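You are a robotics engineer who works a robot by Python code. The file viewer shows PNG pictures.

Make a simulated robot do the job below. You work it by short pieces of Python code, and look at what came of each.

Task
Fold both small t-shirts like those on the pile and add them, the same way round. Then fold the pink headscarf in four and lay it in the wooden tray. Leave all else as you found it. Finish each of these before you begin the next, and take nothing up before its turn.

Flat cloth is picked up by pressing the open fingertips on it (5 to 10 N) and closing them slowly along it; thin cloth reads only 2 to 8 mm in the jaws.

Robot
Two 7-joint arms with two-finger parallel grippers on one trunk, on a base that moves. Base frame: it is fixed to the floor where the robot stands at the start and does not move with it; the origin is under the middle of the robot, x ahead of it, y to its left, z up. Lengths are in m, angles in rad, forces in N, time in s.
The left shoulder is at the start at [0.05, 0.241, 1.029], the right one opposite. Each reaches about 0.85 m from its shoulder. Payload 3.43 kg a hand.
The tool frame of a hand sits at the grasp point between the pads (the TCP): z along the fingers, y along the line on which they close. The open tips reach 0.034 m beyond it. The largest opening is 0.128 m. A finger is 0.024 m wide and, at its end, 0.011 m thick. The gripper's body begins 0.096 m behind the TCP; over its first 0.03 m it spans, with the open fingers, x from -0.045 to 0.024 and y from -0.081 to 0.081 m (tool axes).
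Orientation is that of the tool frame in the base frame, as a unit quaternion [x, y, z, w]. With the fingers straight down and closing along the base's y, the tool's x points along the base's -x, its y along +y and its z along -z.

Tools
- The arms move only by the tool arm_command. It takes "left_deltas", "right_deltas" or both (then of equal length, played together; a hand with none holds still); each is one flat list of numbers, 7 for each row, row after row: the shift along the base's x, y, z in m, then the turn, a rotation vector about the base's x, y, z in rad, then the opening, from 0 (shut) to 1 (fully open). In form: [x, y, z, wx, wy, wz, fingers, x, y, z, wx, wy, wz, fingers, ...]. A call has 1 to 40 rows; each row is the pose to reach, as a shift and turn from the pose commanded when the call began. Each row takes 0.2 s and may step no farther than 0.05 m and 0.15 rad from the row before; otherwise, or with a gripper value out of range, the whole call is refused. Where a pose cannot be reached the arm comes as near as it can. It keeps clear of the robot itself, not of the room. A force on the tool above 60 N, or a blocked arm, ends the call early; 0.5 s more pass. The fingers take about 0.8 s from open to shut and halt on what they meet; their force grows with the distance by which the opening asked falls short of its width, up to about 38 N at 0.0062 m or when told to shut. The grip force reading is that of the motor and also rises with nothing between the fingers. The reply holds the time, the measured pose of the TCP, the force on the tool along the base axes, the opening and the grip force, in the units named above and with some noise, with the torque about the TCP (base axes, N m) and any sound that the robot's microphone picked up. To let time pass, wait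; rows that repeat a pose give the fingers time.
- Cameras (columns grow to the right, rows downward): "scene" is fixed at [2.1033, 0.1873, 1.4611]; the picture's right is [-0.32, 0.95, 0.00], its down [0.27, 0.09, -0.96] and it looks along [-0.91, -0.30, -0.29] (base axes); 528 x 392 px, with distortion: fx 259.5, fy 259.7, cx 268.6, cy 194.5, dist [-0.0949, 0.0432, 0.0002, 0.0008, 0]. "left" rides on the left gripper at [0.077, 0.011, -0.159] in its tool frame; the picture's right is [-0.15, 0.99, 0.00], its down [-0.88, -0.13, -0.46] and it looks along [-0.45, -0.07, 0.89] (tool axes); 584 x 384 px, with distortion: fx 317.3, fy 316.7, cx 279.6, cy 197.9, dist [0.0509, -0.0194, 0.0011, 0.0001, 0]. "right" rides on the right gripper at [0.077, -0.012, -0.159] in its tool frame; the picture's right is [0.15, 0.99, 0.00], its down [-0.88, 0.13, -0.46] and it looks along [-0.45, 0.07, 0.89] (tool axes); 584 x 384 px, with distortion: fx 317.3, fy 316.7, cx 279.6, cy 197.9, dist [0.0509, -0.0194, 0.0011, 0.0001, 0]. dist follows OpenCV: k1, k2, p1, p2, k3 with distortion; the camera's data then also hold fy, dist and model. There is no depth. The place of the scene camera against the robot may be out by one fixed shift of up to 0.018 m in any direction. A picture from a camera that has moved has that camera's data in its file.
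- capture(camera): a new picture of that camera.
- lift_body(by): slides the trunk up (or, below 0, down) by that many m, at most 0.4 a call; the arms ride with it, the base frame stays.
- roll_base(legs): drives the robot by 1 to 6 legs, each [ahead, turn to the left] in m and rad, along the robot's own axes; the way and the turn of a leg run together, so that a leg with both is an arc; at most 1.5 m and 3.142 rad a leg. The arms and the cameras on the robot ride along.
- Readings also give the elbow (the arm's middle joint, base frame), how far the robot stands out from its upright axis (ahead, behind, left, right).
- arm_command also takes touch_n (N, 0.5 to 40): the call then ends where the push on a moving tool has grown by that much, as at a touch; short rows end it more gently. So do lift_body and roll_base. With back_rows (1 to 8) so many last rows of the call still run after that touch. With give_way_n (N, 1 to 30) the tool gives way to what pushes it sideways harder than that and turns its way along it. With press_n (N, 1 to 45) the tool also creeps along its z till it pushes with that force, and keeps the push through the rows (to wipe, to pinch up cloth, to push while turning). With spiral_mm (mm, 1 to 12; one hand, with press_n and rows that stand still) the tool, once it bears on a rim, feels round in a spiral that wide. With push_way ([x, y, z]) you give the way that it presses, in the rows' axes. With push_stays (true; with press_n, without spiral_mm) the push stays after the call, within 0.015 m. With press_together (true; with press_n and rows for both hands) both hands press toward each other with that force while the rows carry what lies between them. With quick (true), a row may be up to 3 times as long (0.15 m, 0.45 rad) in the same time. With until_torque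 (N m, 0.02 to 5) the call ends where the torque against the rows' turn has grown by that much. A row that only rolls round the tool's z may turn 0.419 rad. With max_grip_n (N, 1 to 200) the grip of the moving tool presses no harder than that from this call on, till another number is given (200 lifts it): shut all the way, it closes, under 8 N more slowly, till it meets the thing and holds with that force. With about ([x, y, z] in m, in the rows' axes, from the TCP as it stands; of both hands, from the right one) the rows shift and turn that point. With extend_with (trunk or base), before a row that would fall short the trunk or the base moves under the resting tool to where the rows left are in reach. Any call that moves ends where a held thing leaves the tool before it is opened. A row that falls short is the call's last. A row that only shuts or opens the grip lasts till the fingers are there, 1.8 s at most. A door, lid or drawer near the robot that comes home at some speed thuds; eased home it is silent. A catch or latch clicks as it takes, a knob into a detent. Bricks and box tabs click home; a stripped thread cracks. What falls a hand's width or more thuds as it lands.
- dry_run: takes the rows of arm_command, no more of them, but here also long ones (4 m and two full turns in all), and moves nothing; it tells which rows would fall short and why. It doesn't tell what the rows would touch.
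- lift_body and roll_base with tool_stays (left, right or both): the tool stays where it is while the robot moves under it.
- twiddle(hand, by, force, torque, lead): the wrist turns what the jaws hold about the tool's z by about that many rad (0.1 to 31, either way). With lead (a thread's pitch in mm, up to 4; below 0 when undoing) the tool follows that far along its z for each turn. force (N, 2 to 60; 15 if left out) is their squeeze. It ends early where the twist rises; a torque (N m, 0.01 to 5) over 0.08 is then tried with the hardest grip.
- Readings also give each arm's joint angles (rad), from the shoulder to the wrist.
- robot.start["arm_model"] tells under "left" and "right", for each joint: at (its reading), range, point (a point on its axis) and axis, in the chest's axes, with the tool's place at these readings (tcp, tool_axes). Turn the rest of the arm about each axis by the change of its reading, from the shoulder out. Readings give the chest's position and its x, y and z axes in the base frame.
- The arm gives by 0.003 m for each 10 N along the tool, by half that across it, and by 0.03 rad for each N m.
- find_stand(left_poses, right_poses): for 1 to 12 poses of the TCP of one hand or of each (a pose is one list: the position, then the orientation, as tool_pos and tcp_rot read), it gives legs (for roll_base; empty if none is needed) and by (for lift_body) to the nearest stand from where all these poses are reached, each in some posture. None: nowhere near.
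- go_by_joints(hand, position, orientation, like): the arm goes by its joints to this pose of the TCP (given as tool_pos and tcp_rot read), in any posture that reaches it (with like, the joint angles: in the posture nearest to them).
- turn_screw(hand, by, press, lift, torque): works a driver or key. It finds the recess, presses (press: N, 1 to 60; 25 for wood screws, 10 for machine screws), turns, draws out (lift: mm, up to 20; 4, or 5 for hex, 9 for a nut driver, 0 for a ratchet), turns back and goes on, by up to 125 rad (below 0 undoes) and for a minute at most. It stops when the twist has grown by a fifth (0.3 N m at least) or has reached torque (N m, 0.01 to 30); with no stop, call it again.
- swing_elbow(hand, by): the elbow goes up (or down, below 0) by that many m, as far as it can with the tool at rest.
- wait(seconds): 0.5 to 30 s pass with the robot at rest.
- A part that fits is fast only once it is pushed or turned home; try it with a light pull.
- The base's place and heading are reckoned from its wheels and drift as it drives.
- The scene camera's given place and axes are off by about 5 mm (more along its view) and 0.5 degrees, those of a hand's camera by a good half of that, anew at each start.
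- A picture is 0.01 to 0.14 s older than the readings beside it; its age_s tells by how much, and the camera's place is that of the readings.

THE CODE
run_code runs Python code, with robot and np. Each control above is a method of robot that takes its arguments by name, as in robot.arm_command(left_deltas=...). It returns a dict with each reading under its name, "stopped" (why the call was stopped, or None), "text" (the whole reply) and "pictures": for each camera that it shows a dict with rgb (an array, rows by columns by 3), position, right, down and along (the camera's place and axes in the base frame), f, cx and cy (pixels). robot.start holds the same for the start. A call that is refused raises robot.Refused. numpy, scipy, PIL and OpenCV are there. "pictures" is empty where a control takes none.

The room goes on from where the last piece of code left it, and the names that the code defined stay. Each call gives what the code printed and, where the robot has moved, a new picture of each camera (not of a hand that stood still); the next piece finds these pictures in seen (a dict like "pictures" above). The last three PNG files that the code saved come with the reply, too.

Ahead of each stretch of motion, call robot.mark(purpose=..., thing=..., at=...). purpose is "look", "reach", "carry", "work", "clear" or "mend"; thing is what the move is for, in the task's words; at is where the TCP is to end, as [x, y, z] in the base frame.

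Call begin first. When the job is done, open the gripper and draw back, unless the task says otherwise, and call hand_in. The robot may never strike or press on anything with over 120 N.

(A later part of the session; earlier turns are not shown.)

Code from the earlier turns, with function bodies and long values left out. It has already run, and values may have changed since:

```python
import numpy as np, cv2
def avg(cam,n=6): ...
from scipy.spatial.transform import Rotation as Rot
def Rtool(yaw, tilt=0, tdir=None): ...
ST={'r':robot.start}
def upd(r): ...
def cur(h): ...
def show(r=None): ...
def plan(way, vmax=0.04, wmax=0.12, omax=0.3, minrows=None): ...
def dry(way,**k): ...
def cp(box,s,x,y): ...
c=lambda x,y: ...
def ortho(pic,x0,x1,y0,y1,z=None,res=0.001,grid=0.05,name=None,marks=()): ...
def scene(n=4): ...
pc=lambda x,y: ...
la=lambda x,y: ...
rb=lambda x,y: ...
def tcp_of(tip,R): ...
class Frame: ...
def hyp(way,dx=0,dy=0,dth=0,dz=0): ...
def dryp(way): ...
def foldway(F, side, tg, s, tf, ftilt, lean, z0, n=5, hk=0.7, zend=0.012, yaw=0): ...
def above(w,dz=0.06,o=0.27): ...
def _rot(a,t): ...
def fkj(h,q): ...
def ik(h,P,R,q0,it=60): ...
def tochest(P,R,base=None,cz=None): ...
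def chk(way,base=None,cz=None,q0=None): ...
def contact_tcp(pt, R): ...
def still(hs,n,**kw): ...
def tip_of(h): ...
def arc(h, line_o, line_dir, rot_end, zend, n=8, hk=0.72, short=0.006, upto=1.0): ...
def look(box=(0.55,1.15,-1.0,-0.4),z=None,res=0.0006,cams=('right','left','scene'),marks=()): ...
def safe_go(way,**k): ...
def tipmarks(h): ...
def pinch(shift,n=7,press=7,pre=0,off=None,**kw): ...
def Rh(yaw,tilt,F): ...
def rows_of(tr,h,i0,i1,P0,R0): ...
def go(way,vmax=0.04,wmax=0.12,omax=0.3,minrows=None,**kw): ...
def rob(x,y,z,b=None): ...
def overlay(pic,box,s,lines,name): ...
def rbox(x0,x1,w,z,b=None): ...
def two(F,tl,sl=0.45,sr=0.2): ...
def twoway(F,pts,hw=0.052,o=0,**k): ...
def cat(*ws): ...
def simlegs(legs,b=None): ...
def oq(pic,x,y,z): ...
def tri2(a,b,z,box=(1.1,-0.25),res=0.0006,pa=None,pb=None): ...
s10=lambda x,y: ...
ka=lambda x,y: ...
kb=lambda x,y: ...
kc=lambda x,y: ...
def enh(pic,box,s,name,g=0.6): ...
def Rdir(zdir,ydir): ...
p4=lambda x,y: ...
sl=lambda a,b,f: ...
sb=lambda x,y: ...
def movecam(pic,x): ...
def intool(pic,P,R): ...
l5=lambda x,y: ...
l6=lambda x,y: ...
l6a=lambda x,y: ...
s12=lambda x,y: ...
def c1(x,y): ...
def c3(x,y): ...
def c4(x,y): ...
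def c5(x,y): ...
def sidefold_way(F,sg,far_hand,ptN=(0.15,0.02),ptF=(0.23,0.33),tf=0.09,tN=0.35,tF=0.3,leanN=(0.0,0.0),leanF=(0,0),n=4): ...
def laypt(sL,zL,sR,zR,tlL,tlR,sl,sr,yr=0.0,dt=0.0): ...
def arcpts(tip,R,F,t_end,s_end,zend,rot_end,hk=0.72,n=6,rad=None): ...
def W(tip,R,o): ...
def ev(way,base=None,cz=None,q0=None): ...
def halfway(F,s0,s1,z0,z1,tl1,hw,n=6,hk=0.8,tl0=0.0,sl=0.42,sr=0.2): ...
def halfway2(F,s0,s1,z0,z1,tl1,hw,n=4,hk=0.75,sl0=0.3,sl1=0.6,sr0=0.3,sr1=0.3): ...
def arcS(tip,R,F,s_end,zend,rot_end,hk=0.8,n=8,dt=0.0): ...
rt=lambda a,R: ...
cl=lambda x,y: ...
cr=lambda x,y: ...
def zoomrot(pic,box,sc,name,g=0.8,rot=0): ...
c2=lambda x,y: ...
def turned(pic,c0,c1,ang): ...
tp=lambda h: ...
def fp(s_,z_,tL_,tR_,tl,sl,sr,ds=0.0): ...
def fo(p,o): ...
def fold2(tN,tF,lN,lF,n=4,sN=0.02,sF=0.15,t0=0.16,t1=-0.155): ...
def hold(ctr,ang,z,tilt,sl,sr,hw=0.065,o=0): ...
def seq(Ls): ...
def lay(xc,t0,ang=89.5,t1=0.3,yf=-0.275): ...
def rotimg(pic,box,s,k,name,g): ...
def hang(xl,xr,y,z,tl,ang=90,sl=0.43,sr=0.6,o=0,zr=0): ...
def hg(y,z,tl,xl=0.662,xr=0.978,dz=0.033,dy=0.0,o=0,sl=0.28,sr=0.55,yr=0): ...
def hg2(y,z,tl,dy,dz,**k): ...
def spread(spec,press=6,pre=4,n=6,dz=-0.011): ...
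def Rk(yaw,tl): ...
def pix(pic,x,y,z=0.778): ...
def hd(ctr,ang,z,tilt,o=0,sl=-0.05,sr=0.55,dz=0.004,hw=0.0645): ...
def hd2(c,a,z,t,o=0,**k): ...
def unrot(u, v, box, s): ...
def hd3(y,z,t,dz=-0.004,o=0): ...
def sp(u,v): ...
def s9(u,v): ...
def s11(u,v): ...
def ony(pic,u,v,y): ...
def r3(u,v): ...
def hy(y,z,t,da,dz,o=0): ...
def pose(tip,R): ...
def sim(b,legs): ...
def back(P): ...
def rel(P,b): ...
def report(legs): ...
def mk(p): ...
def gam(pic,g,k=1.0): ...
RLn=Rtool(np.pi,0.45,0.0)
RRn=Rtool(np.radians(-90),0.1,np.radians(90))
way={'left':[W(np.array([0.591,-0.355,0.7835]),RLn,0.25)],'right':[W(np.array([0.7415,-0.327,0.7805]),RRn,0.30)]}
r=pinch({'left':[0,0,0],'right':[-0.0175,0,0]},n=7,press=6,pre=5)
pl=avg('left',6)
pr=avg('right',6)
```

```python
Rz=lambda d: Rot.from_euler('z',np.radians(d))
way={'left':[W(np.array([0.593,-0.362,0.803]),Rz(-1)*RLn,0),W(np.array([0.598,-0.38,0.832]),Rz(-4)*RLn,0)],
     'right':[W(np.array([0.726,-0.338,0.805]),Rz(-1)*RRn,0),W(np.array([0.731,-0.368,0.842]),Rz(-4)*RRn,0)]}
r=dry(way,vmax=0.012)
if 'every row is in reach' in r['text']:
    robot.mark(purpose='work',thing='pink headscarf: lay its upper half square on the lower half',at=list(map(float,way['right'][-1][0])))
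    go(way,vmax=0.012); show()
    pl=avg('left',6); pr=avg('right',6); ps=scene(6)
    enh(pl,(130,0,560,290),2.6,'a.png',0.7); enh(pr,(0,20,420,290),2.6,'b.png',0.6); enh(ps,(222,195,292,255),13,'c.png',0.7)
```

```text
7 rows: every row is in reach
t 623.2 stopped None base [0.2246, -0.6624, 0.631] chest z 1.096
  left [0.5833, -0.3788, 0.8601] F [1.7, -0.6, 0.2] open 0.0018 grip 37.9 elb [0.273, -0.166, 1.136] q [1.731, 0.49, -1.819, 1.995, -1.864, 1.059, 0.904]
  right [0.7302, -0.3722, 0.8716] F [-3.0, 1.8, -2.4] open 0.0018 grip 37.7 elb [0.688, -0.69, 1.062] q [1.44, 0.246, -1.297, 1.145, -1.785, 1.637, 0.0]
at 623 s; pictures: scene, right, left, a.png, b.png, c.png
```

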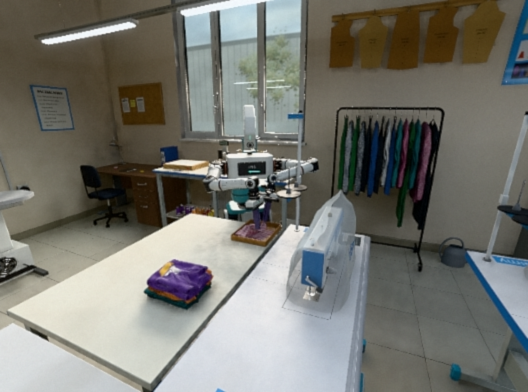

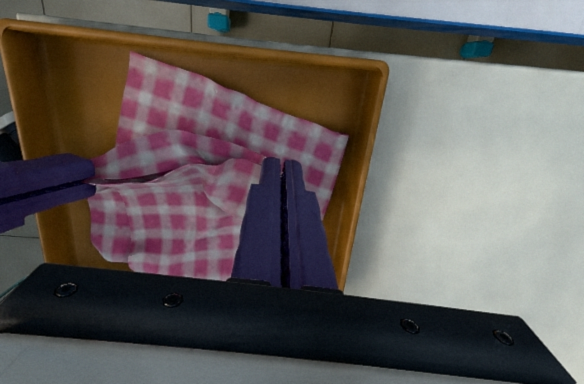

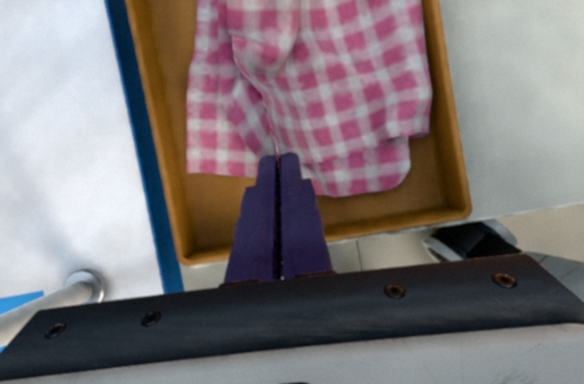

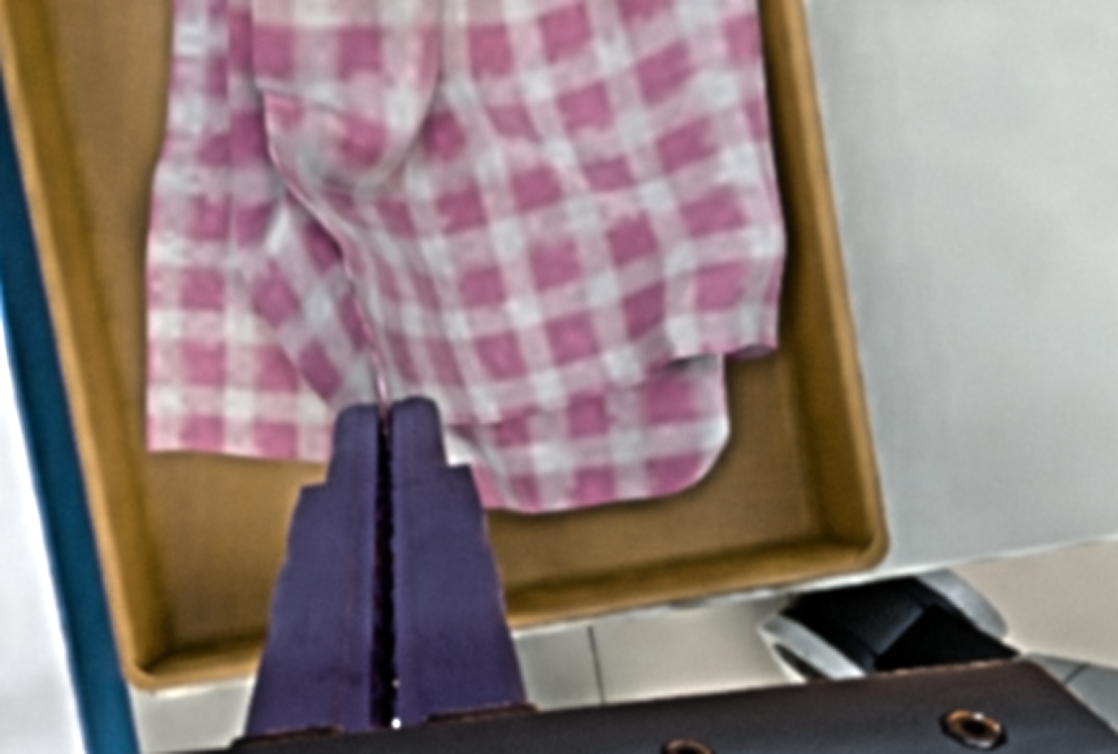

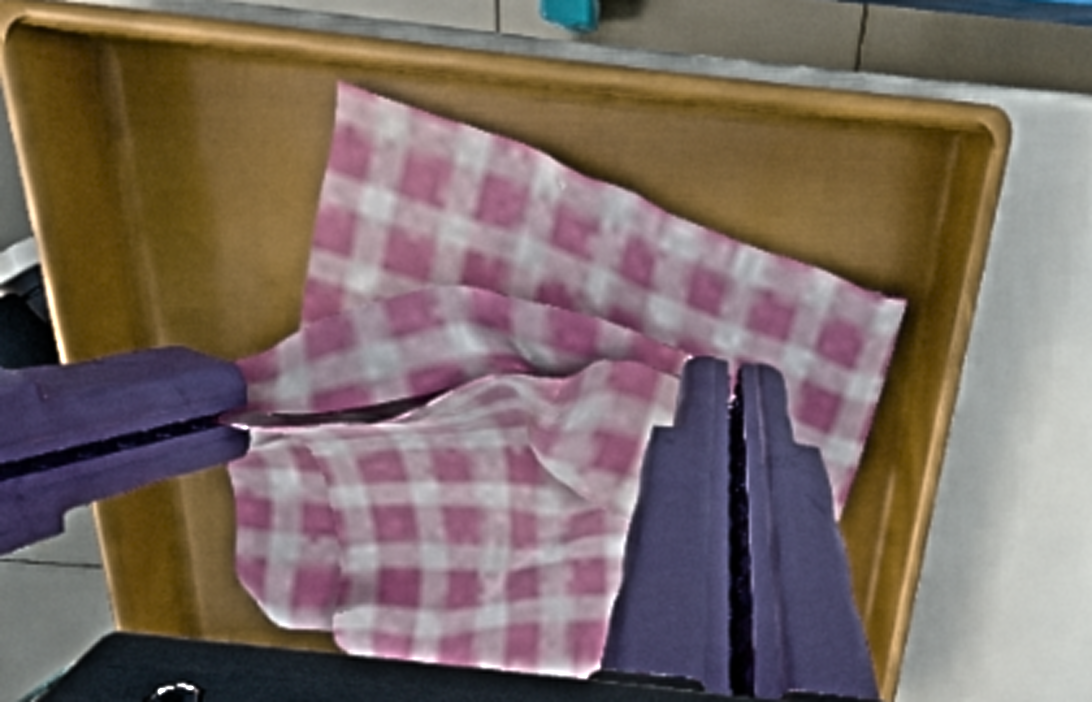

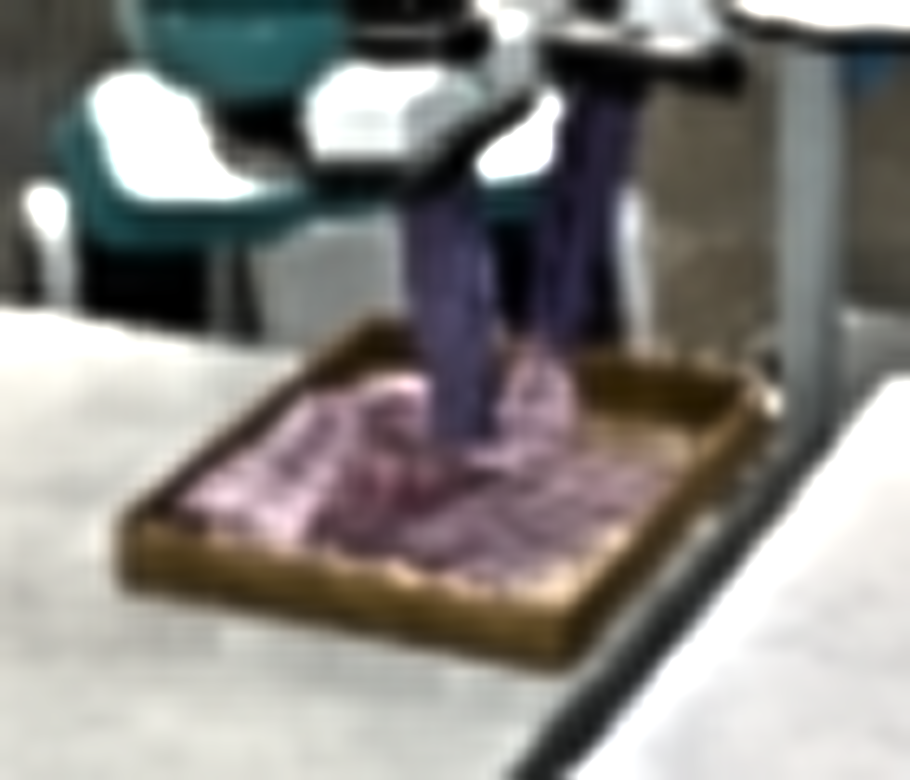

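```python
ortho(gam(pl,0.9,1.2),0.53,0.82,-0.52,-0.28,z=0.778,res=0.0003,name='a.png',grid=0.02)
ortho(gam(pr,0.9,1.5),0.53,0.82,-0.52,-0.28,z=0.778,res=0.0003,name='b.png',grid=0.02)
print(tip_of('left'),tip_of('right'),pl['position'],pr['position'])
```

```text
[ 0.5978 -0.3798  0.8294] [ 0.7304 -0.3689  0.8378] [ 0.5835 -0.3904  1.0379] [ 0.7238 -0.3099  1.038 ]
at 623 s; pictures: a.png, b.png
```

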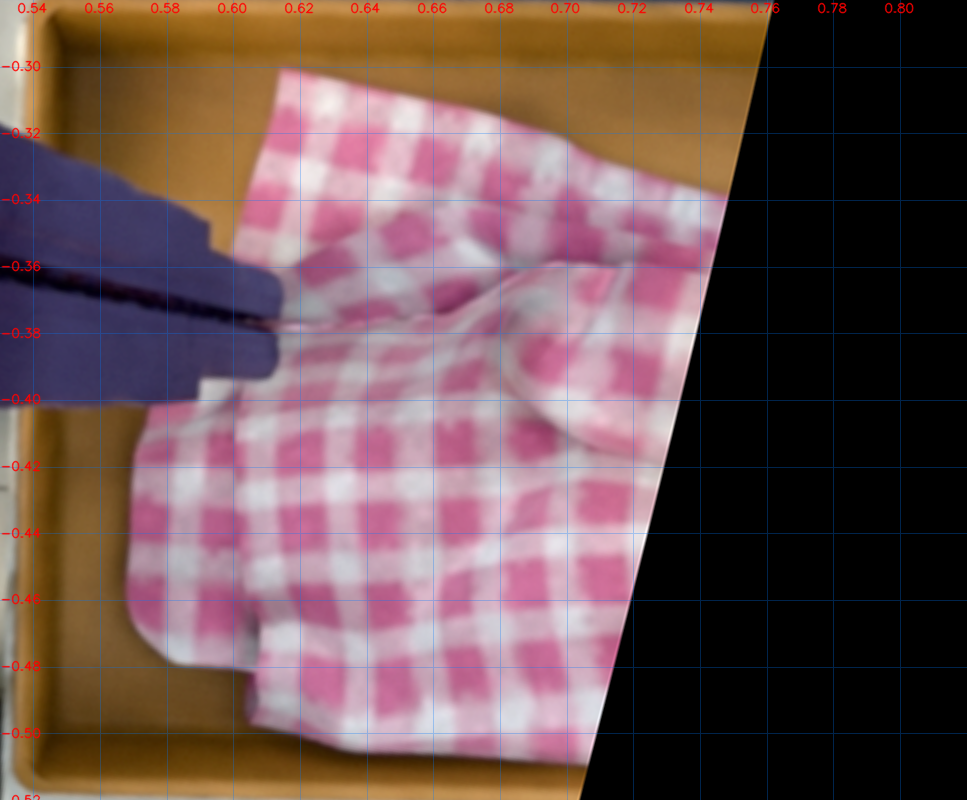

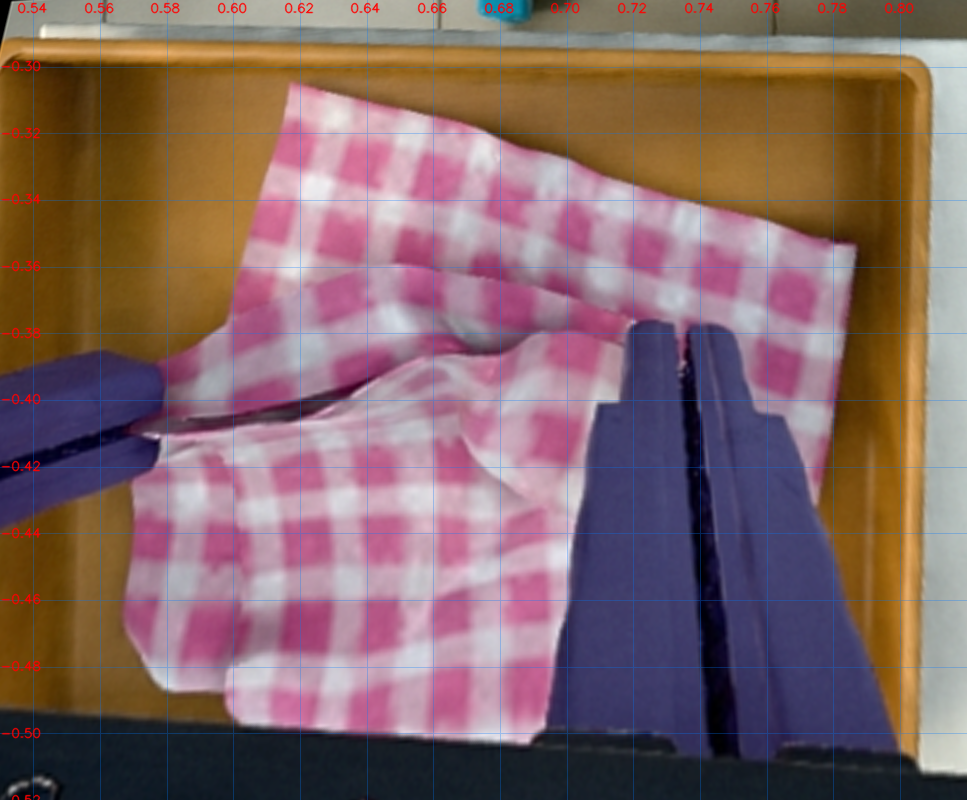

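```python
Lp=[((0.602,-0.405,0.862),-9),((0.605,-0.425,0.878),-13),((0.611,-0.405,0.852),-15),((0.618,-0.373,0.822),-16),((0.623,-0.351,0.806),-16)]
Rp_=[((0.733,-0.415,0.884),-9),((0.737,-0.452,0.906),-13),((0.744,-0.432,0.864),-15),((0.753,-0.386,0.824),-16),((0.760,-0.349,0.805),-16)]
for a,b in zip(Lp,Rp_): print(round(np.linalg.norm(np.subtract(a[0],b[0])),4),end=' ')
way={'left':[W(np.array(p),Rz(d)*RLn,0) for p,d in Lp],'right':[W(np.array(p),Rz(d)*RRn,0) for p,d in Rp_]}
r=dry(way,vmax=0.016)
if 'every row is in reach' in r['text']:
    robot.mark(purpose='work',thing='pink headscarf: lay its upper half square on the lower half',at=list(map(float,way['right'][-1][0])))
    go(way,vmax=0.016); show()
    pl=avg('left',6); pr=avg('right',6); ps=scene(6)
    ortho(gam(pl,0.9,1.2),0.53,0.82,-0.52,-0.28,z=0.778,res=0.0003,name='a.png',grid=0.02)
    ortho(gam(pr,0.9,1.5),0.53,0.82,-0.52,-0.28,z=0.778,res=0.0003,name='b.png',grid=0.02)
    enh(ps,(222,195,292,255),13,'c.png',0.7)
```

```text
0.1332 0.1376 0.1362 0.1356 0.137 17 rows: every row is in reach
t 627.0 stopped None base [0.2246, -0.6624, 0.631] chest z 1.0948
  left [0.6087, -0.3468, 0.8362] F [0.9, -0.1, 0.7] open 0.0021 grip 38.1 elb [0.264, -0.159, 1.113] q [1.655, 0.531, -1.819, 1.822, -1.747, 0.939, 0.45]
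  right [0.7586, -0.3518, 0.8382] F [-2.4, 0.8, -0.9] open 0.0018 grip 38.4 elb [0.674, -0.663, 1.059] q [1.443, 0.15, -1.374, 0.904, -1.787, 1.536, 0.073]
at 627 s; pictures: scene, right, left, a.png, b.png, c.png
```

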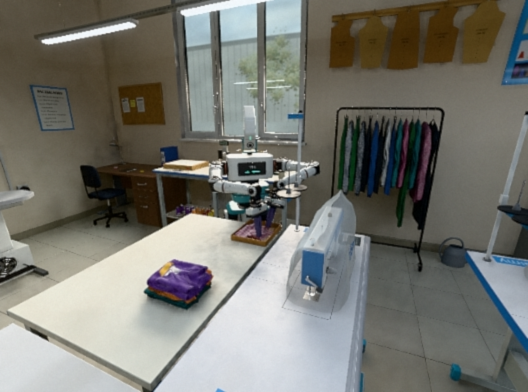

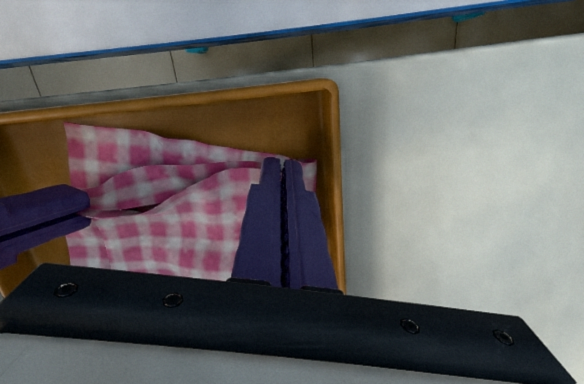

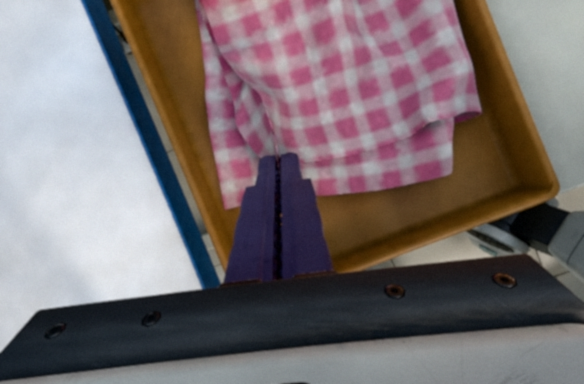

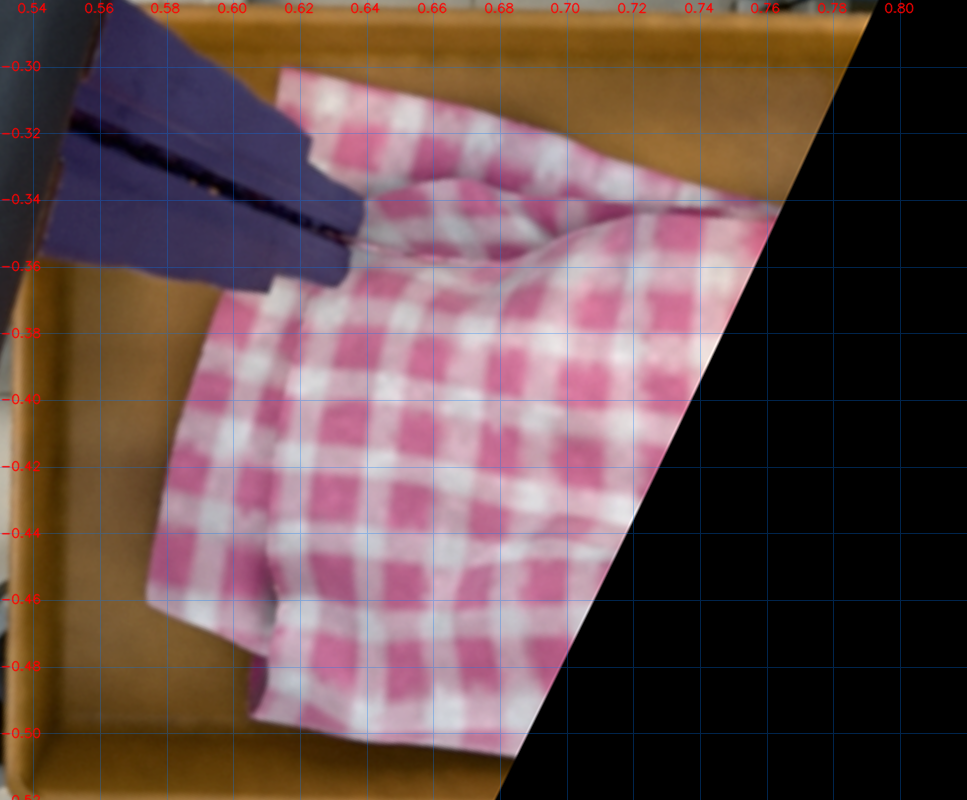

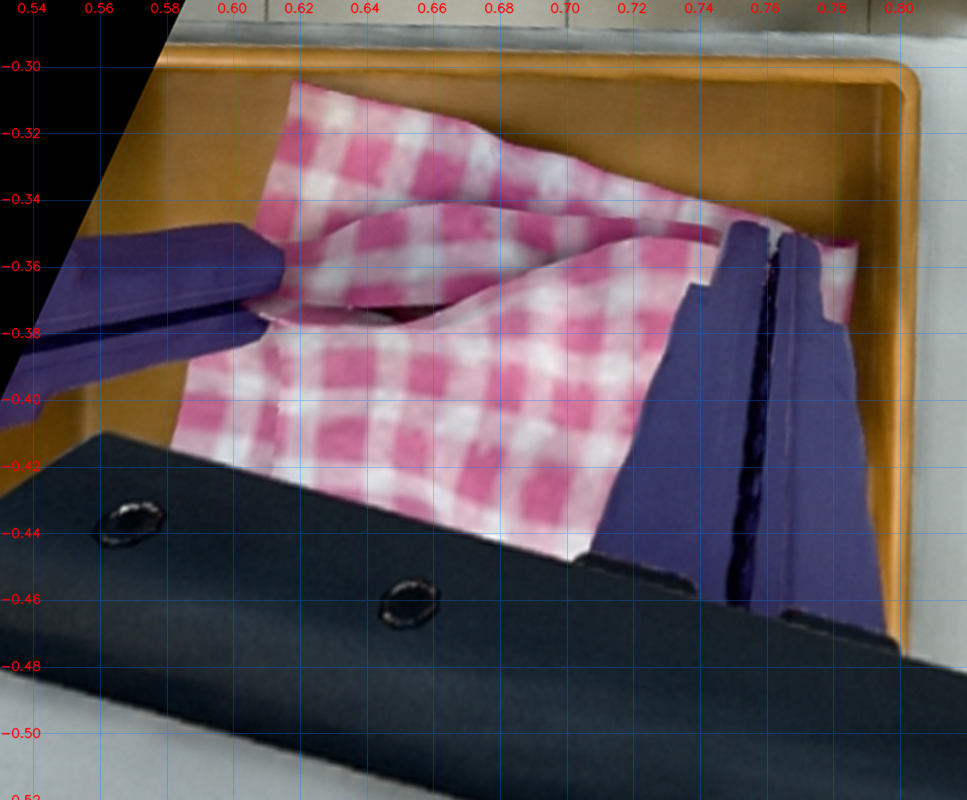

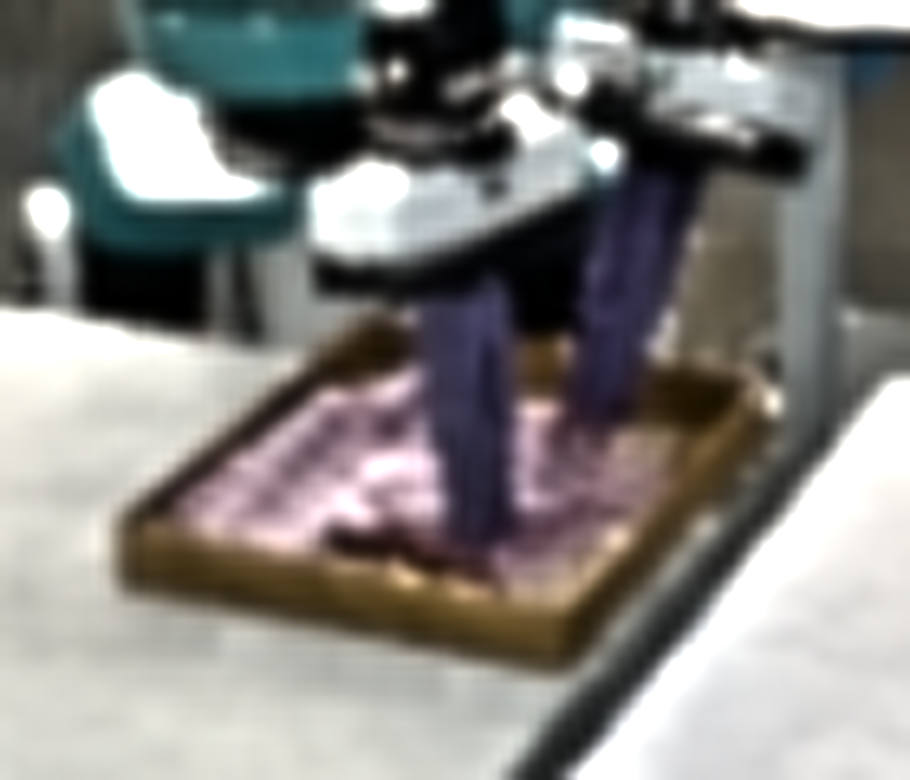

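```python
RL_=Rz(-16)*RLn; RR_=Rz(-16)*RRn; ef=Rz(-16).apply([0,1,0])
tl=np.array([0.6235,-0.350,0.7843]); tr=np.array([0.7605,-0.348,0.7825])
way={'left':[W(tl,RL_,0),W(tl+0.002*ef,RL_,0.06),W(tl+0.014*ef,RL_,0.26),W(tl+0.016*ef,RL_,0.26),W(tl+0.012*ef+[-0.008,0,0.03],RL_,0.26),W(tl+[-0.035,-0.01,0.085],Rz(-8)*RLn,0.26)],
     'right':[W(tr,RR_,0)]*6}
kw=dict(vmax=[0.01,0.01,0.01,0.01,0.015,0.025],minrows=[2,1,4,1,2,2])
r=dry(way,**kw)
if 'every row is in reach' in r['text']:
    go(way,**kw); show()
    pl=avg('left',6); pr=avg('right',6); ps=scene(6)
    ortho(gam(pl,0.9,1.2),0.53,0.82,-0.52,-0.28,z=0.778,res=0.0003,name='a.png',grid=0.02)
    ortho(gam(pr,0.9,1.5),0.53,0.82,-0.52,-0.28,z=0.778,res=0.0003,name='b.png',grid=0.02)
    enh(ps,(222,195,292,255),13,'c.png',0.7)
```

```text
13 rows: every row is in reach
t 630.1 stopped None base [0.2246, -0.6624, 0.631] chest z 1.0933
  left [0.5739, -0.3575, 0.9005] F [1.0, 0.0, -0.1] open 0.0318 grip 0.1 elb [0.242, -0.154, 1.152] q [1.808, 0.592, -1.77, 2.012, -1.714, 1.072, 0.714]
  right [0.7598, -0.3512, 0.8167] F [-0.6, 1.3, -0.6] open 0.0018 grip 37.9 elb [0.672, -0.663, 1.048] q [1.414, 0.145, -1.386, 0.888, -1.799, 1.499, 0.072]
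at 630 s; pictures: scene, right, left, a.png, b.png, c.png
```

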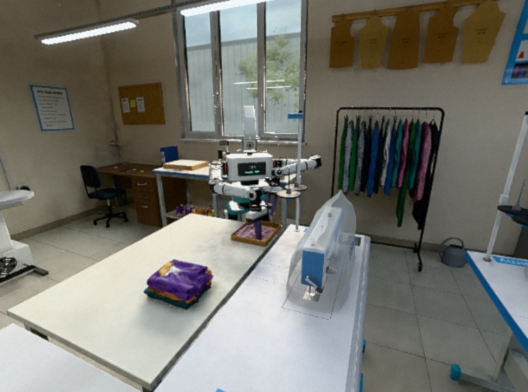

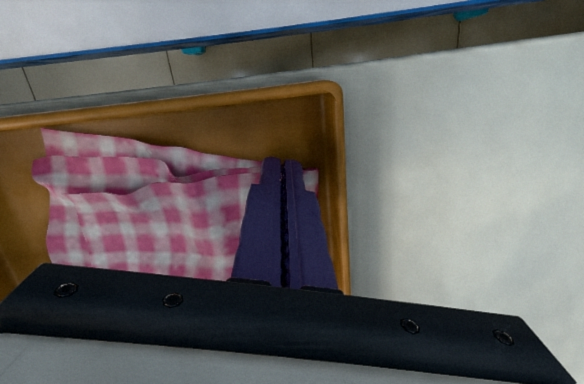

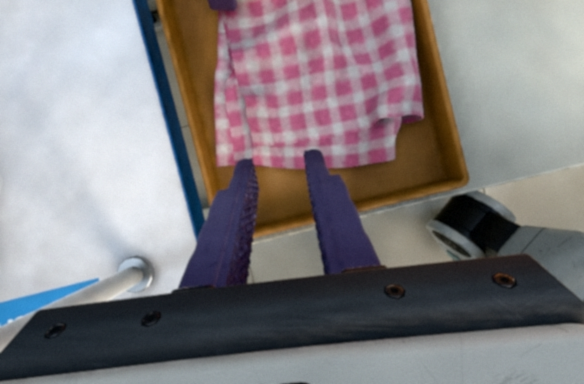

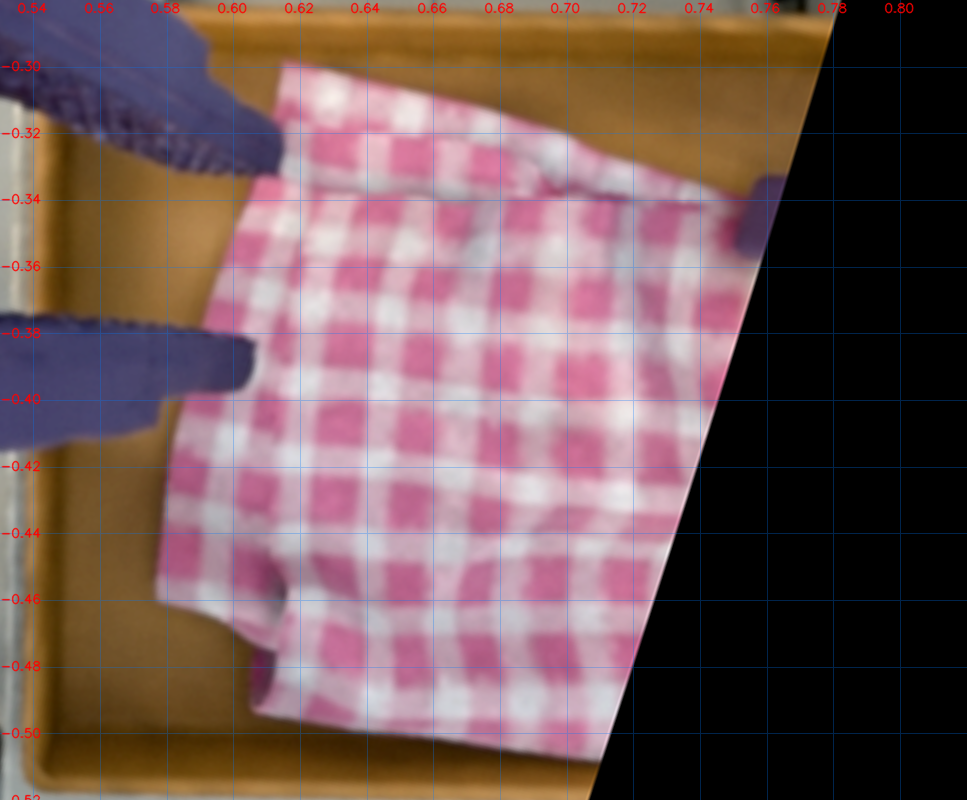

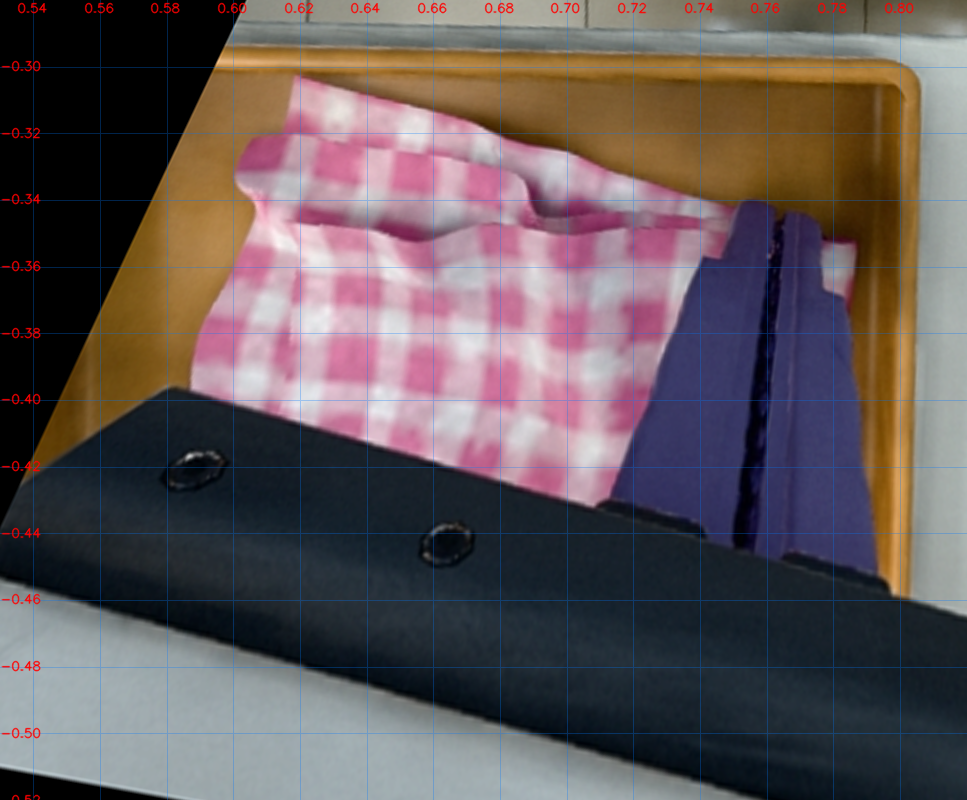

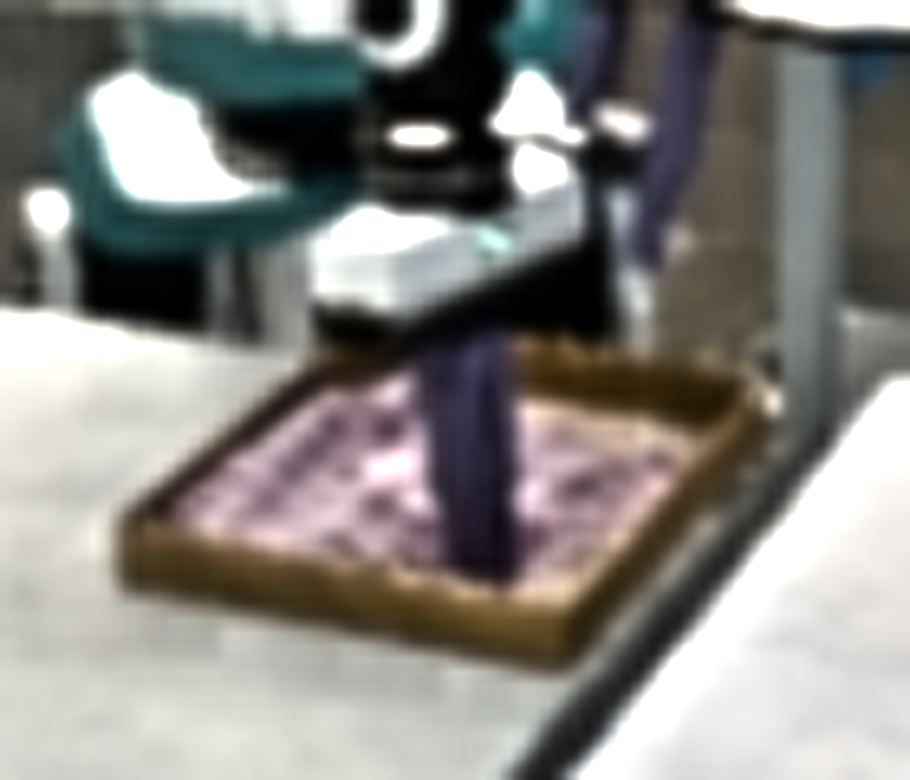

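```python
rows=[0,0,-0.002,0,0,0,0]*4
n=6
for i in range(1,n+1):
    f=i/n; rows+=[-0.015*f,0.026*f,-0.002,0,0,np.radians(11)*f,0]
robot.mark(purpose='work',thing='pink headscarf: slide it square in the tray',at=[0.745,-0.325,0.814])
r=upd(robot.arm_command(right_deltas=[float(x) for x in rows],press_n=5,push_way=[0,0,-1])); show(); print(tip_of('right'))
pl=avg('left',6); pr=avg('right',6); ps=scene(6)
ortho(gam(pl,0.9,1.2),0.53,0.82,-0.52,-0.28,z=0.778,res=0.0003,name='a.png',grid=0.02)
ortho(gam(pr,0.9,1.5),0.53,0.82,-0.52,-0.28,z=0.778,res=0.0003,name='b.png',grid=0.02)
enh(ps,(222,195,292,255),13,'c.png',0.7)
```

```text
t 632.6 stopped None base [0.2246, -0.6624, 0.631] chest z 1.0934
  left [0.5739, -0.3579, 0.9003] F [1.2, -0.4, 0.1] open 0.0318 grip 0.1 elb [0.242, -0.155, 1.152] q [1.806, 0.592, -1.772, 2.011, -1.71, 1.072, 0.71]
  right [0.7456, -0.3258, 0.8146] F [-1.2, -1.4, 4.1] open 0.0018 grip 37.3 elb [0.654, -0.637, 1.051] q [1.422, 0.044, -1.391, 0.757, -1.784, 1.478, -0.147]
[ 0.7459 -0.3223  0.7808]
at 633 s; pictures: scene, right, a.png, b.png, c.png
```

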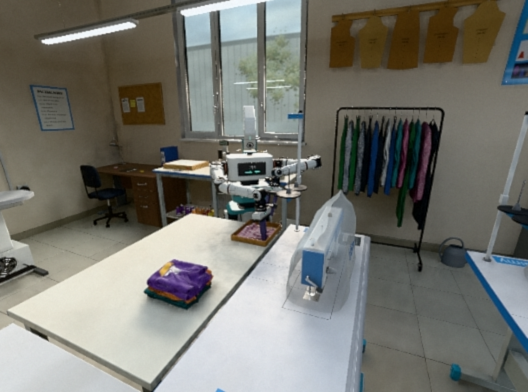

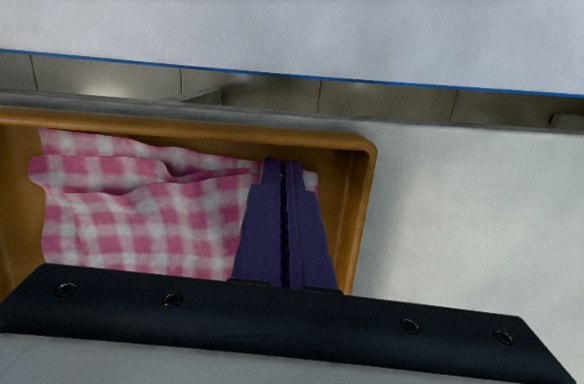

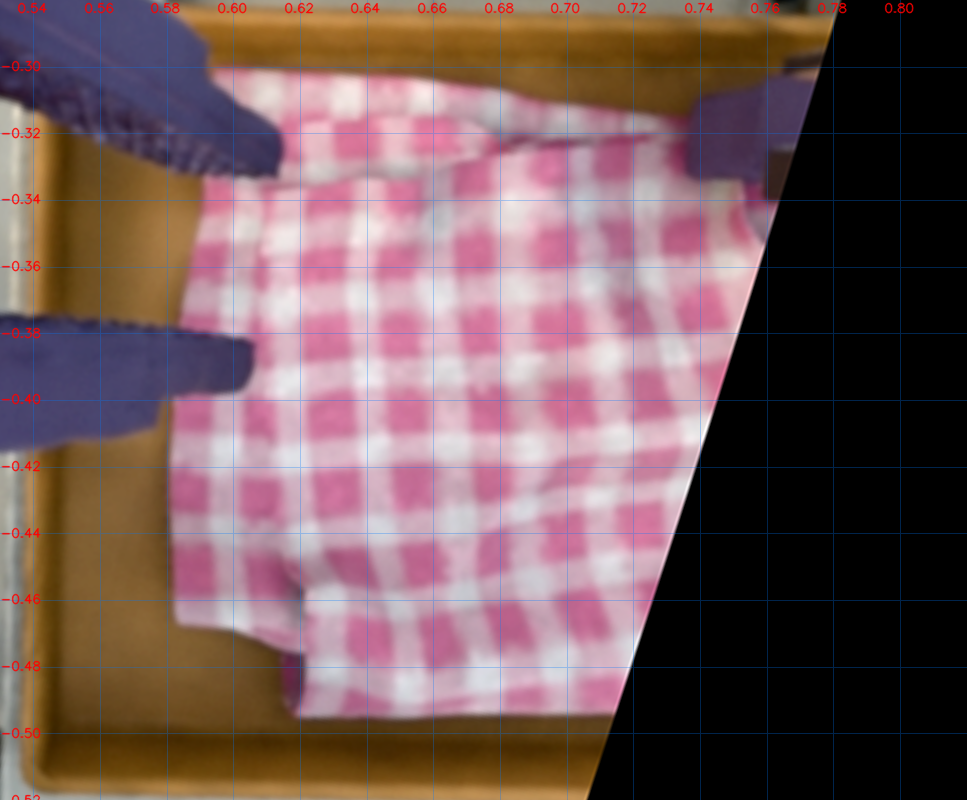

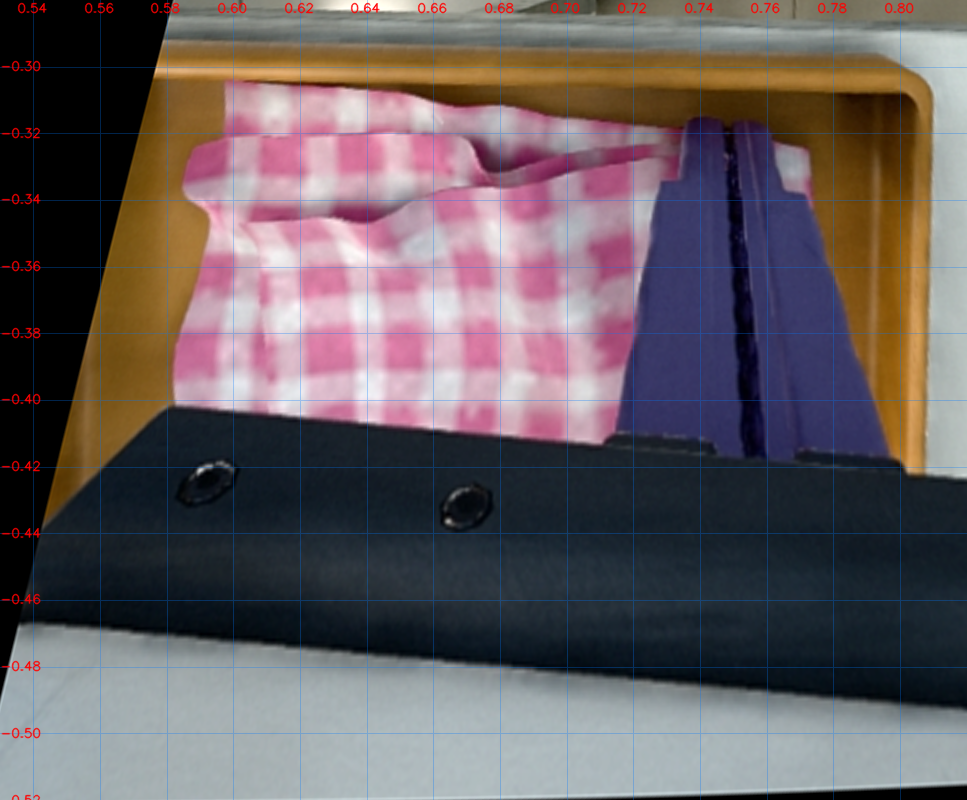

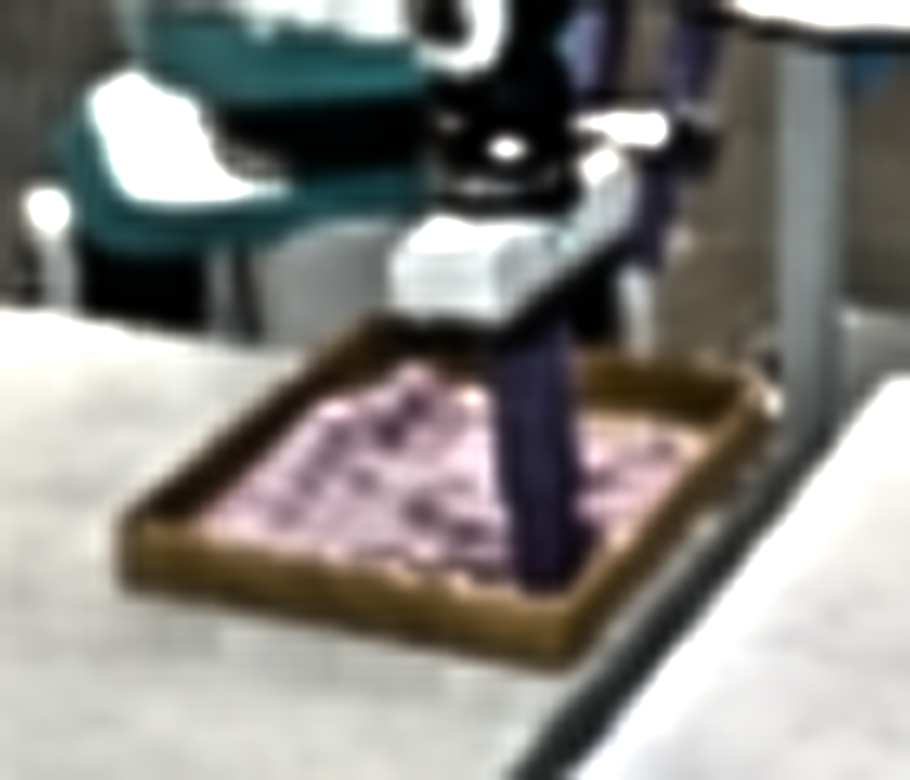

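```python
P,R=cur('right'); t0=tip_of('right'); ex=R.apply([0,1,0])
way={'right':[W(t0+[0,0,0.0025],R,0.03),W(t0+0.011*ex+[0,0,0.003],R,0.22),W(t0+0.012*ex+[0,-0.003,0.02],R,0.24),W(np.array([0.785,-0.385,0.89]),Rtool(np.radians(-90),0.3,np.radians(90)),0.45)]}
kw=dict(vmax=[0.01,0.01,0.01,0.03],minrows=[1,4,2,3])
r=dry(way,**kw)
if 'every row is in reach' in r['text']:
    robot.mark(purpose='clear',thing='pink headscarf',at=list(map(float,way['right'][-1][0])))
    go(way,**kw); show()
    pl=avg('left',8); pr=avg('right',8); ps=scene(8)
    ortho(gam(pl,0.9,1.2),0.53,0.82,-0.53,-0.28,z=0.778,res=0.0003,name='a.png',grid=0.02)
    ortho(gam(pr,0.9,1.5),0.53,0.82,-0.53,-0.28,z=0.778,res=0.0003,name='b.png',grid=0.02)
    enh(ps,(222,195,292,255),13,'c.png',0.7)
```

```text
11 rows: every row is in reach
t 635.2 stopped None base [0.2246, -0.6624, 0.631] chest z 1.0933
  left [0.5739, -0.3574, 0.8999] F [-0.2, -0.5, -0.1] open 0.0318 grip 0.1 elb [0.242, -0.154, 1.152] q [1.806, 0.592, -1.77, 2.011, -1.71, 1.072, 0.709]
  right [0.7839, -0.3949, 0.9201] F [-3.2, 2.6, 0.5] open 0.0574 grip 0.1 elb [0.711, -0.749, 1.077] q [1.492, 0.452, -1.257, 1.237, -1.681, 1.513, -0.18]
at 635 s; pictures: scene, right, a.png, b.png, c.png
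```

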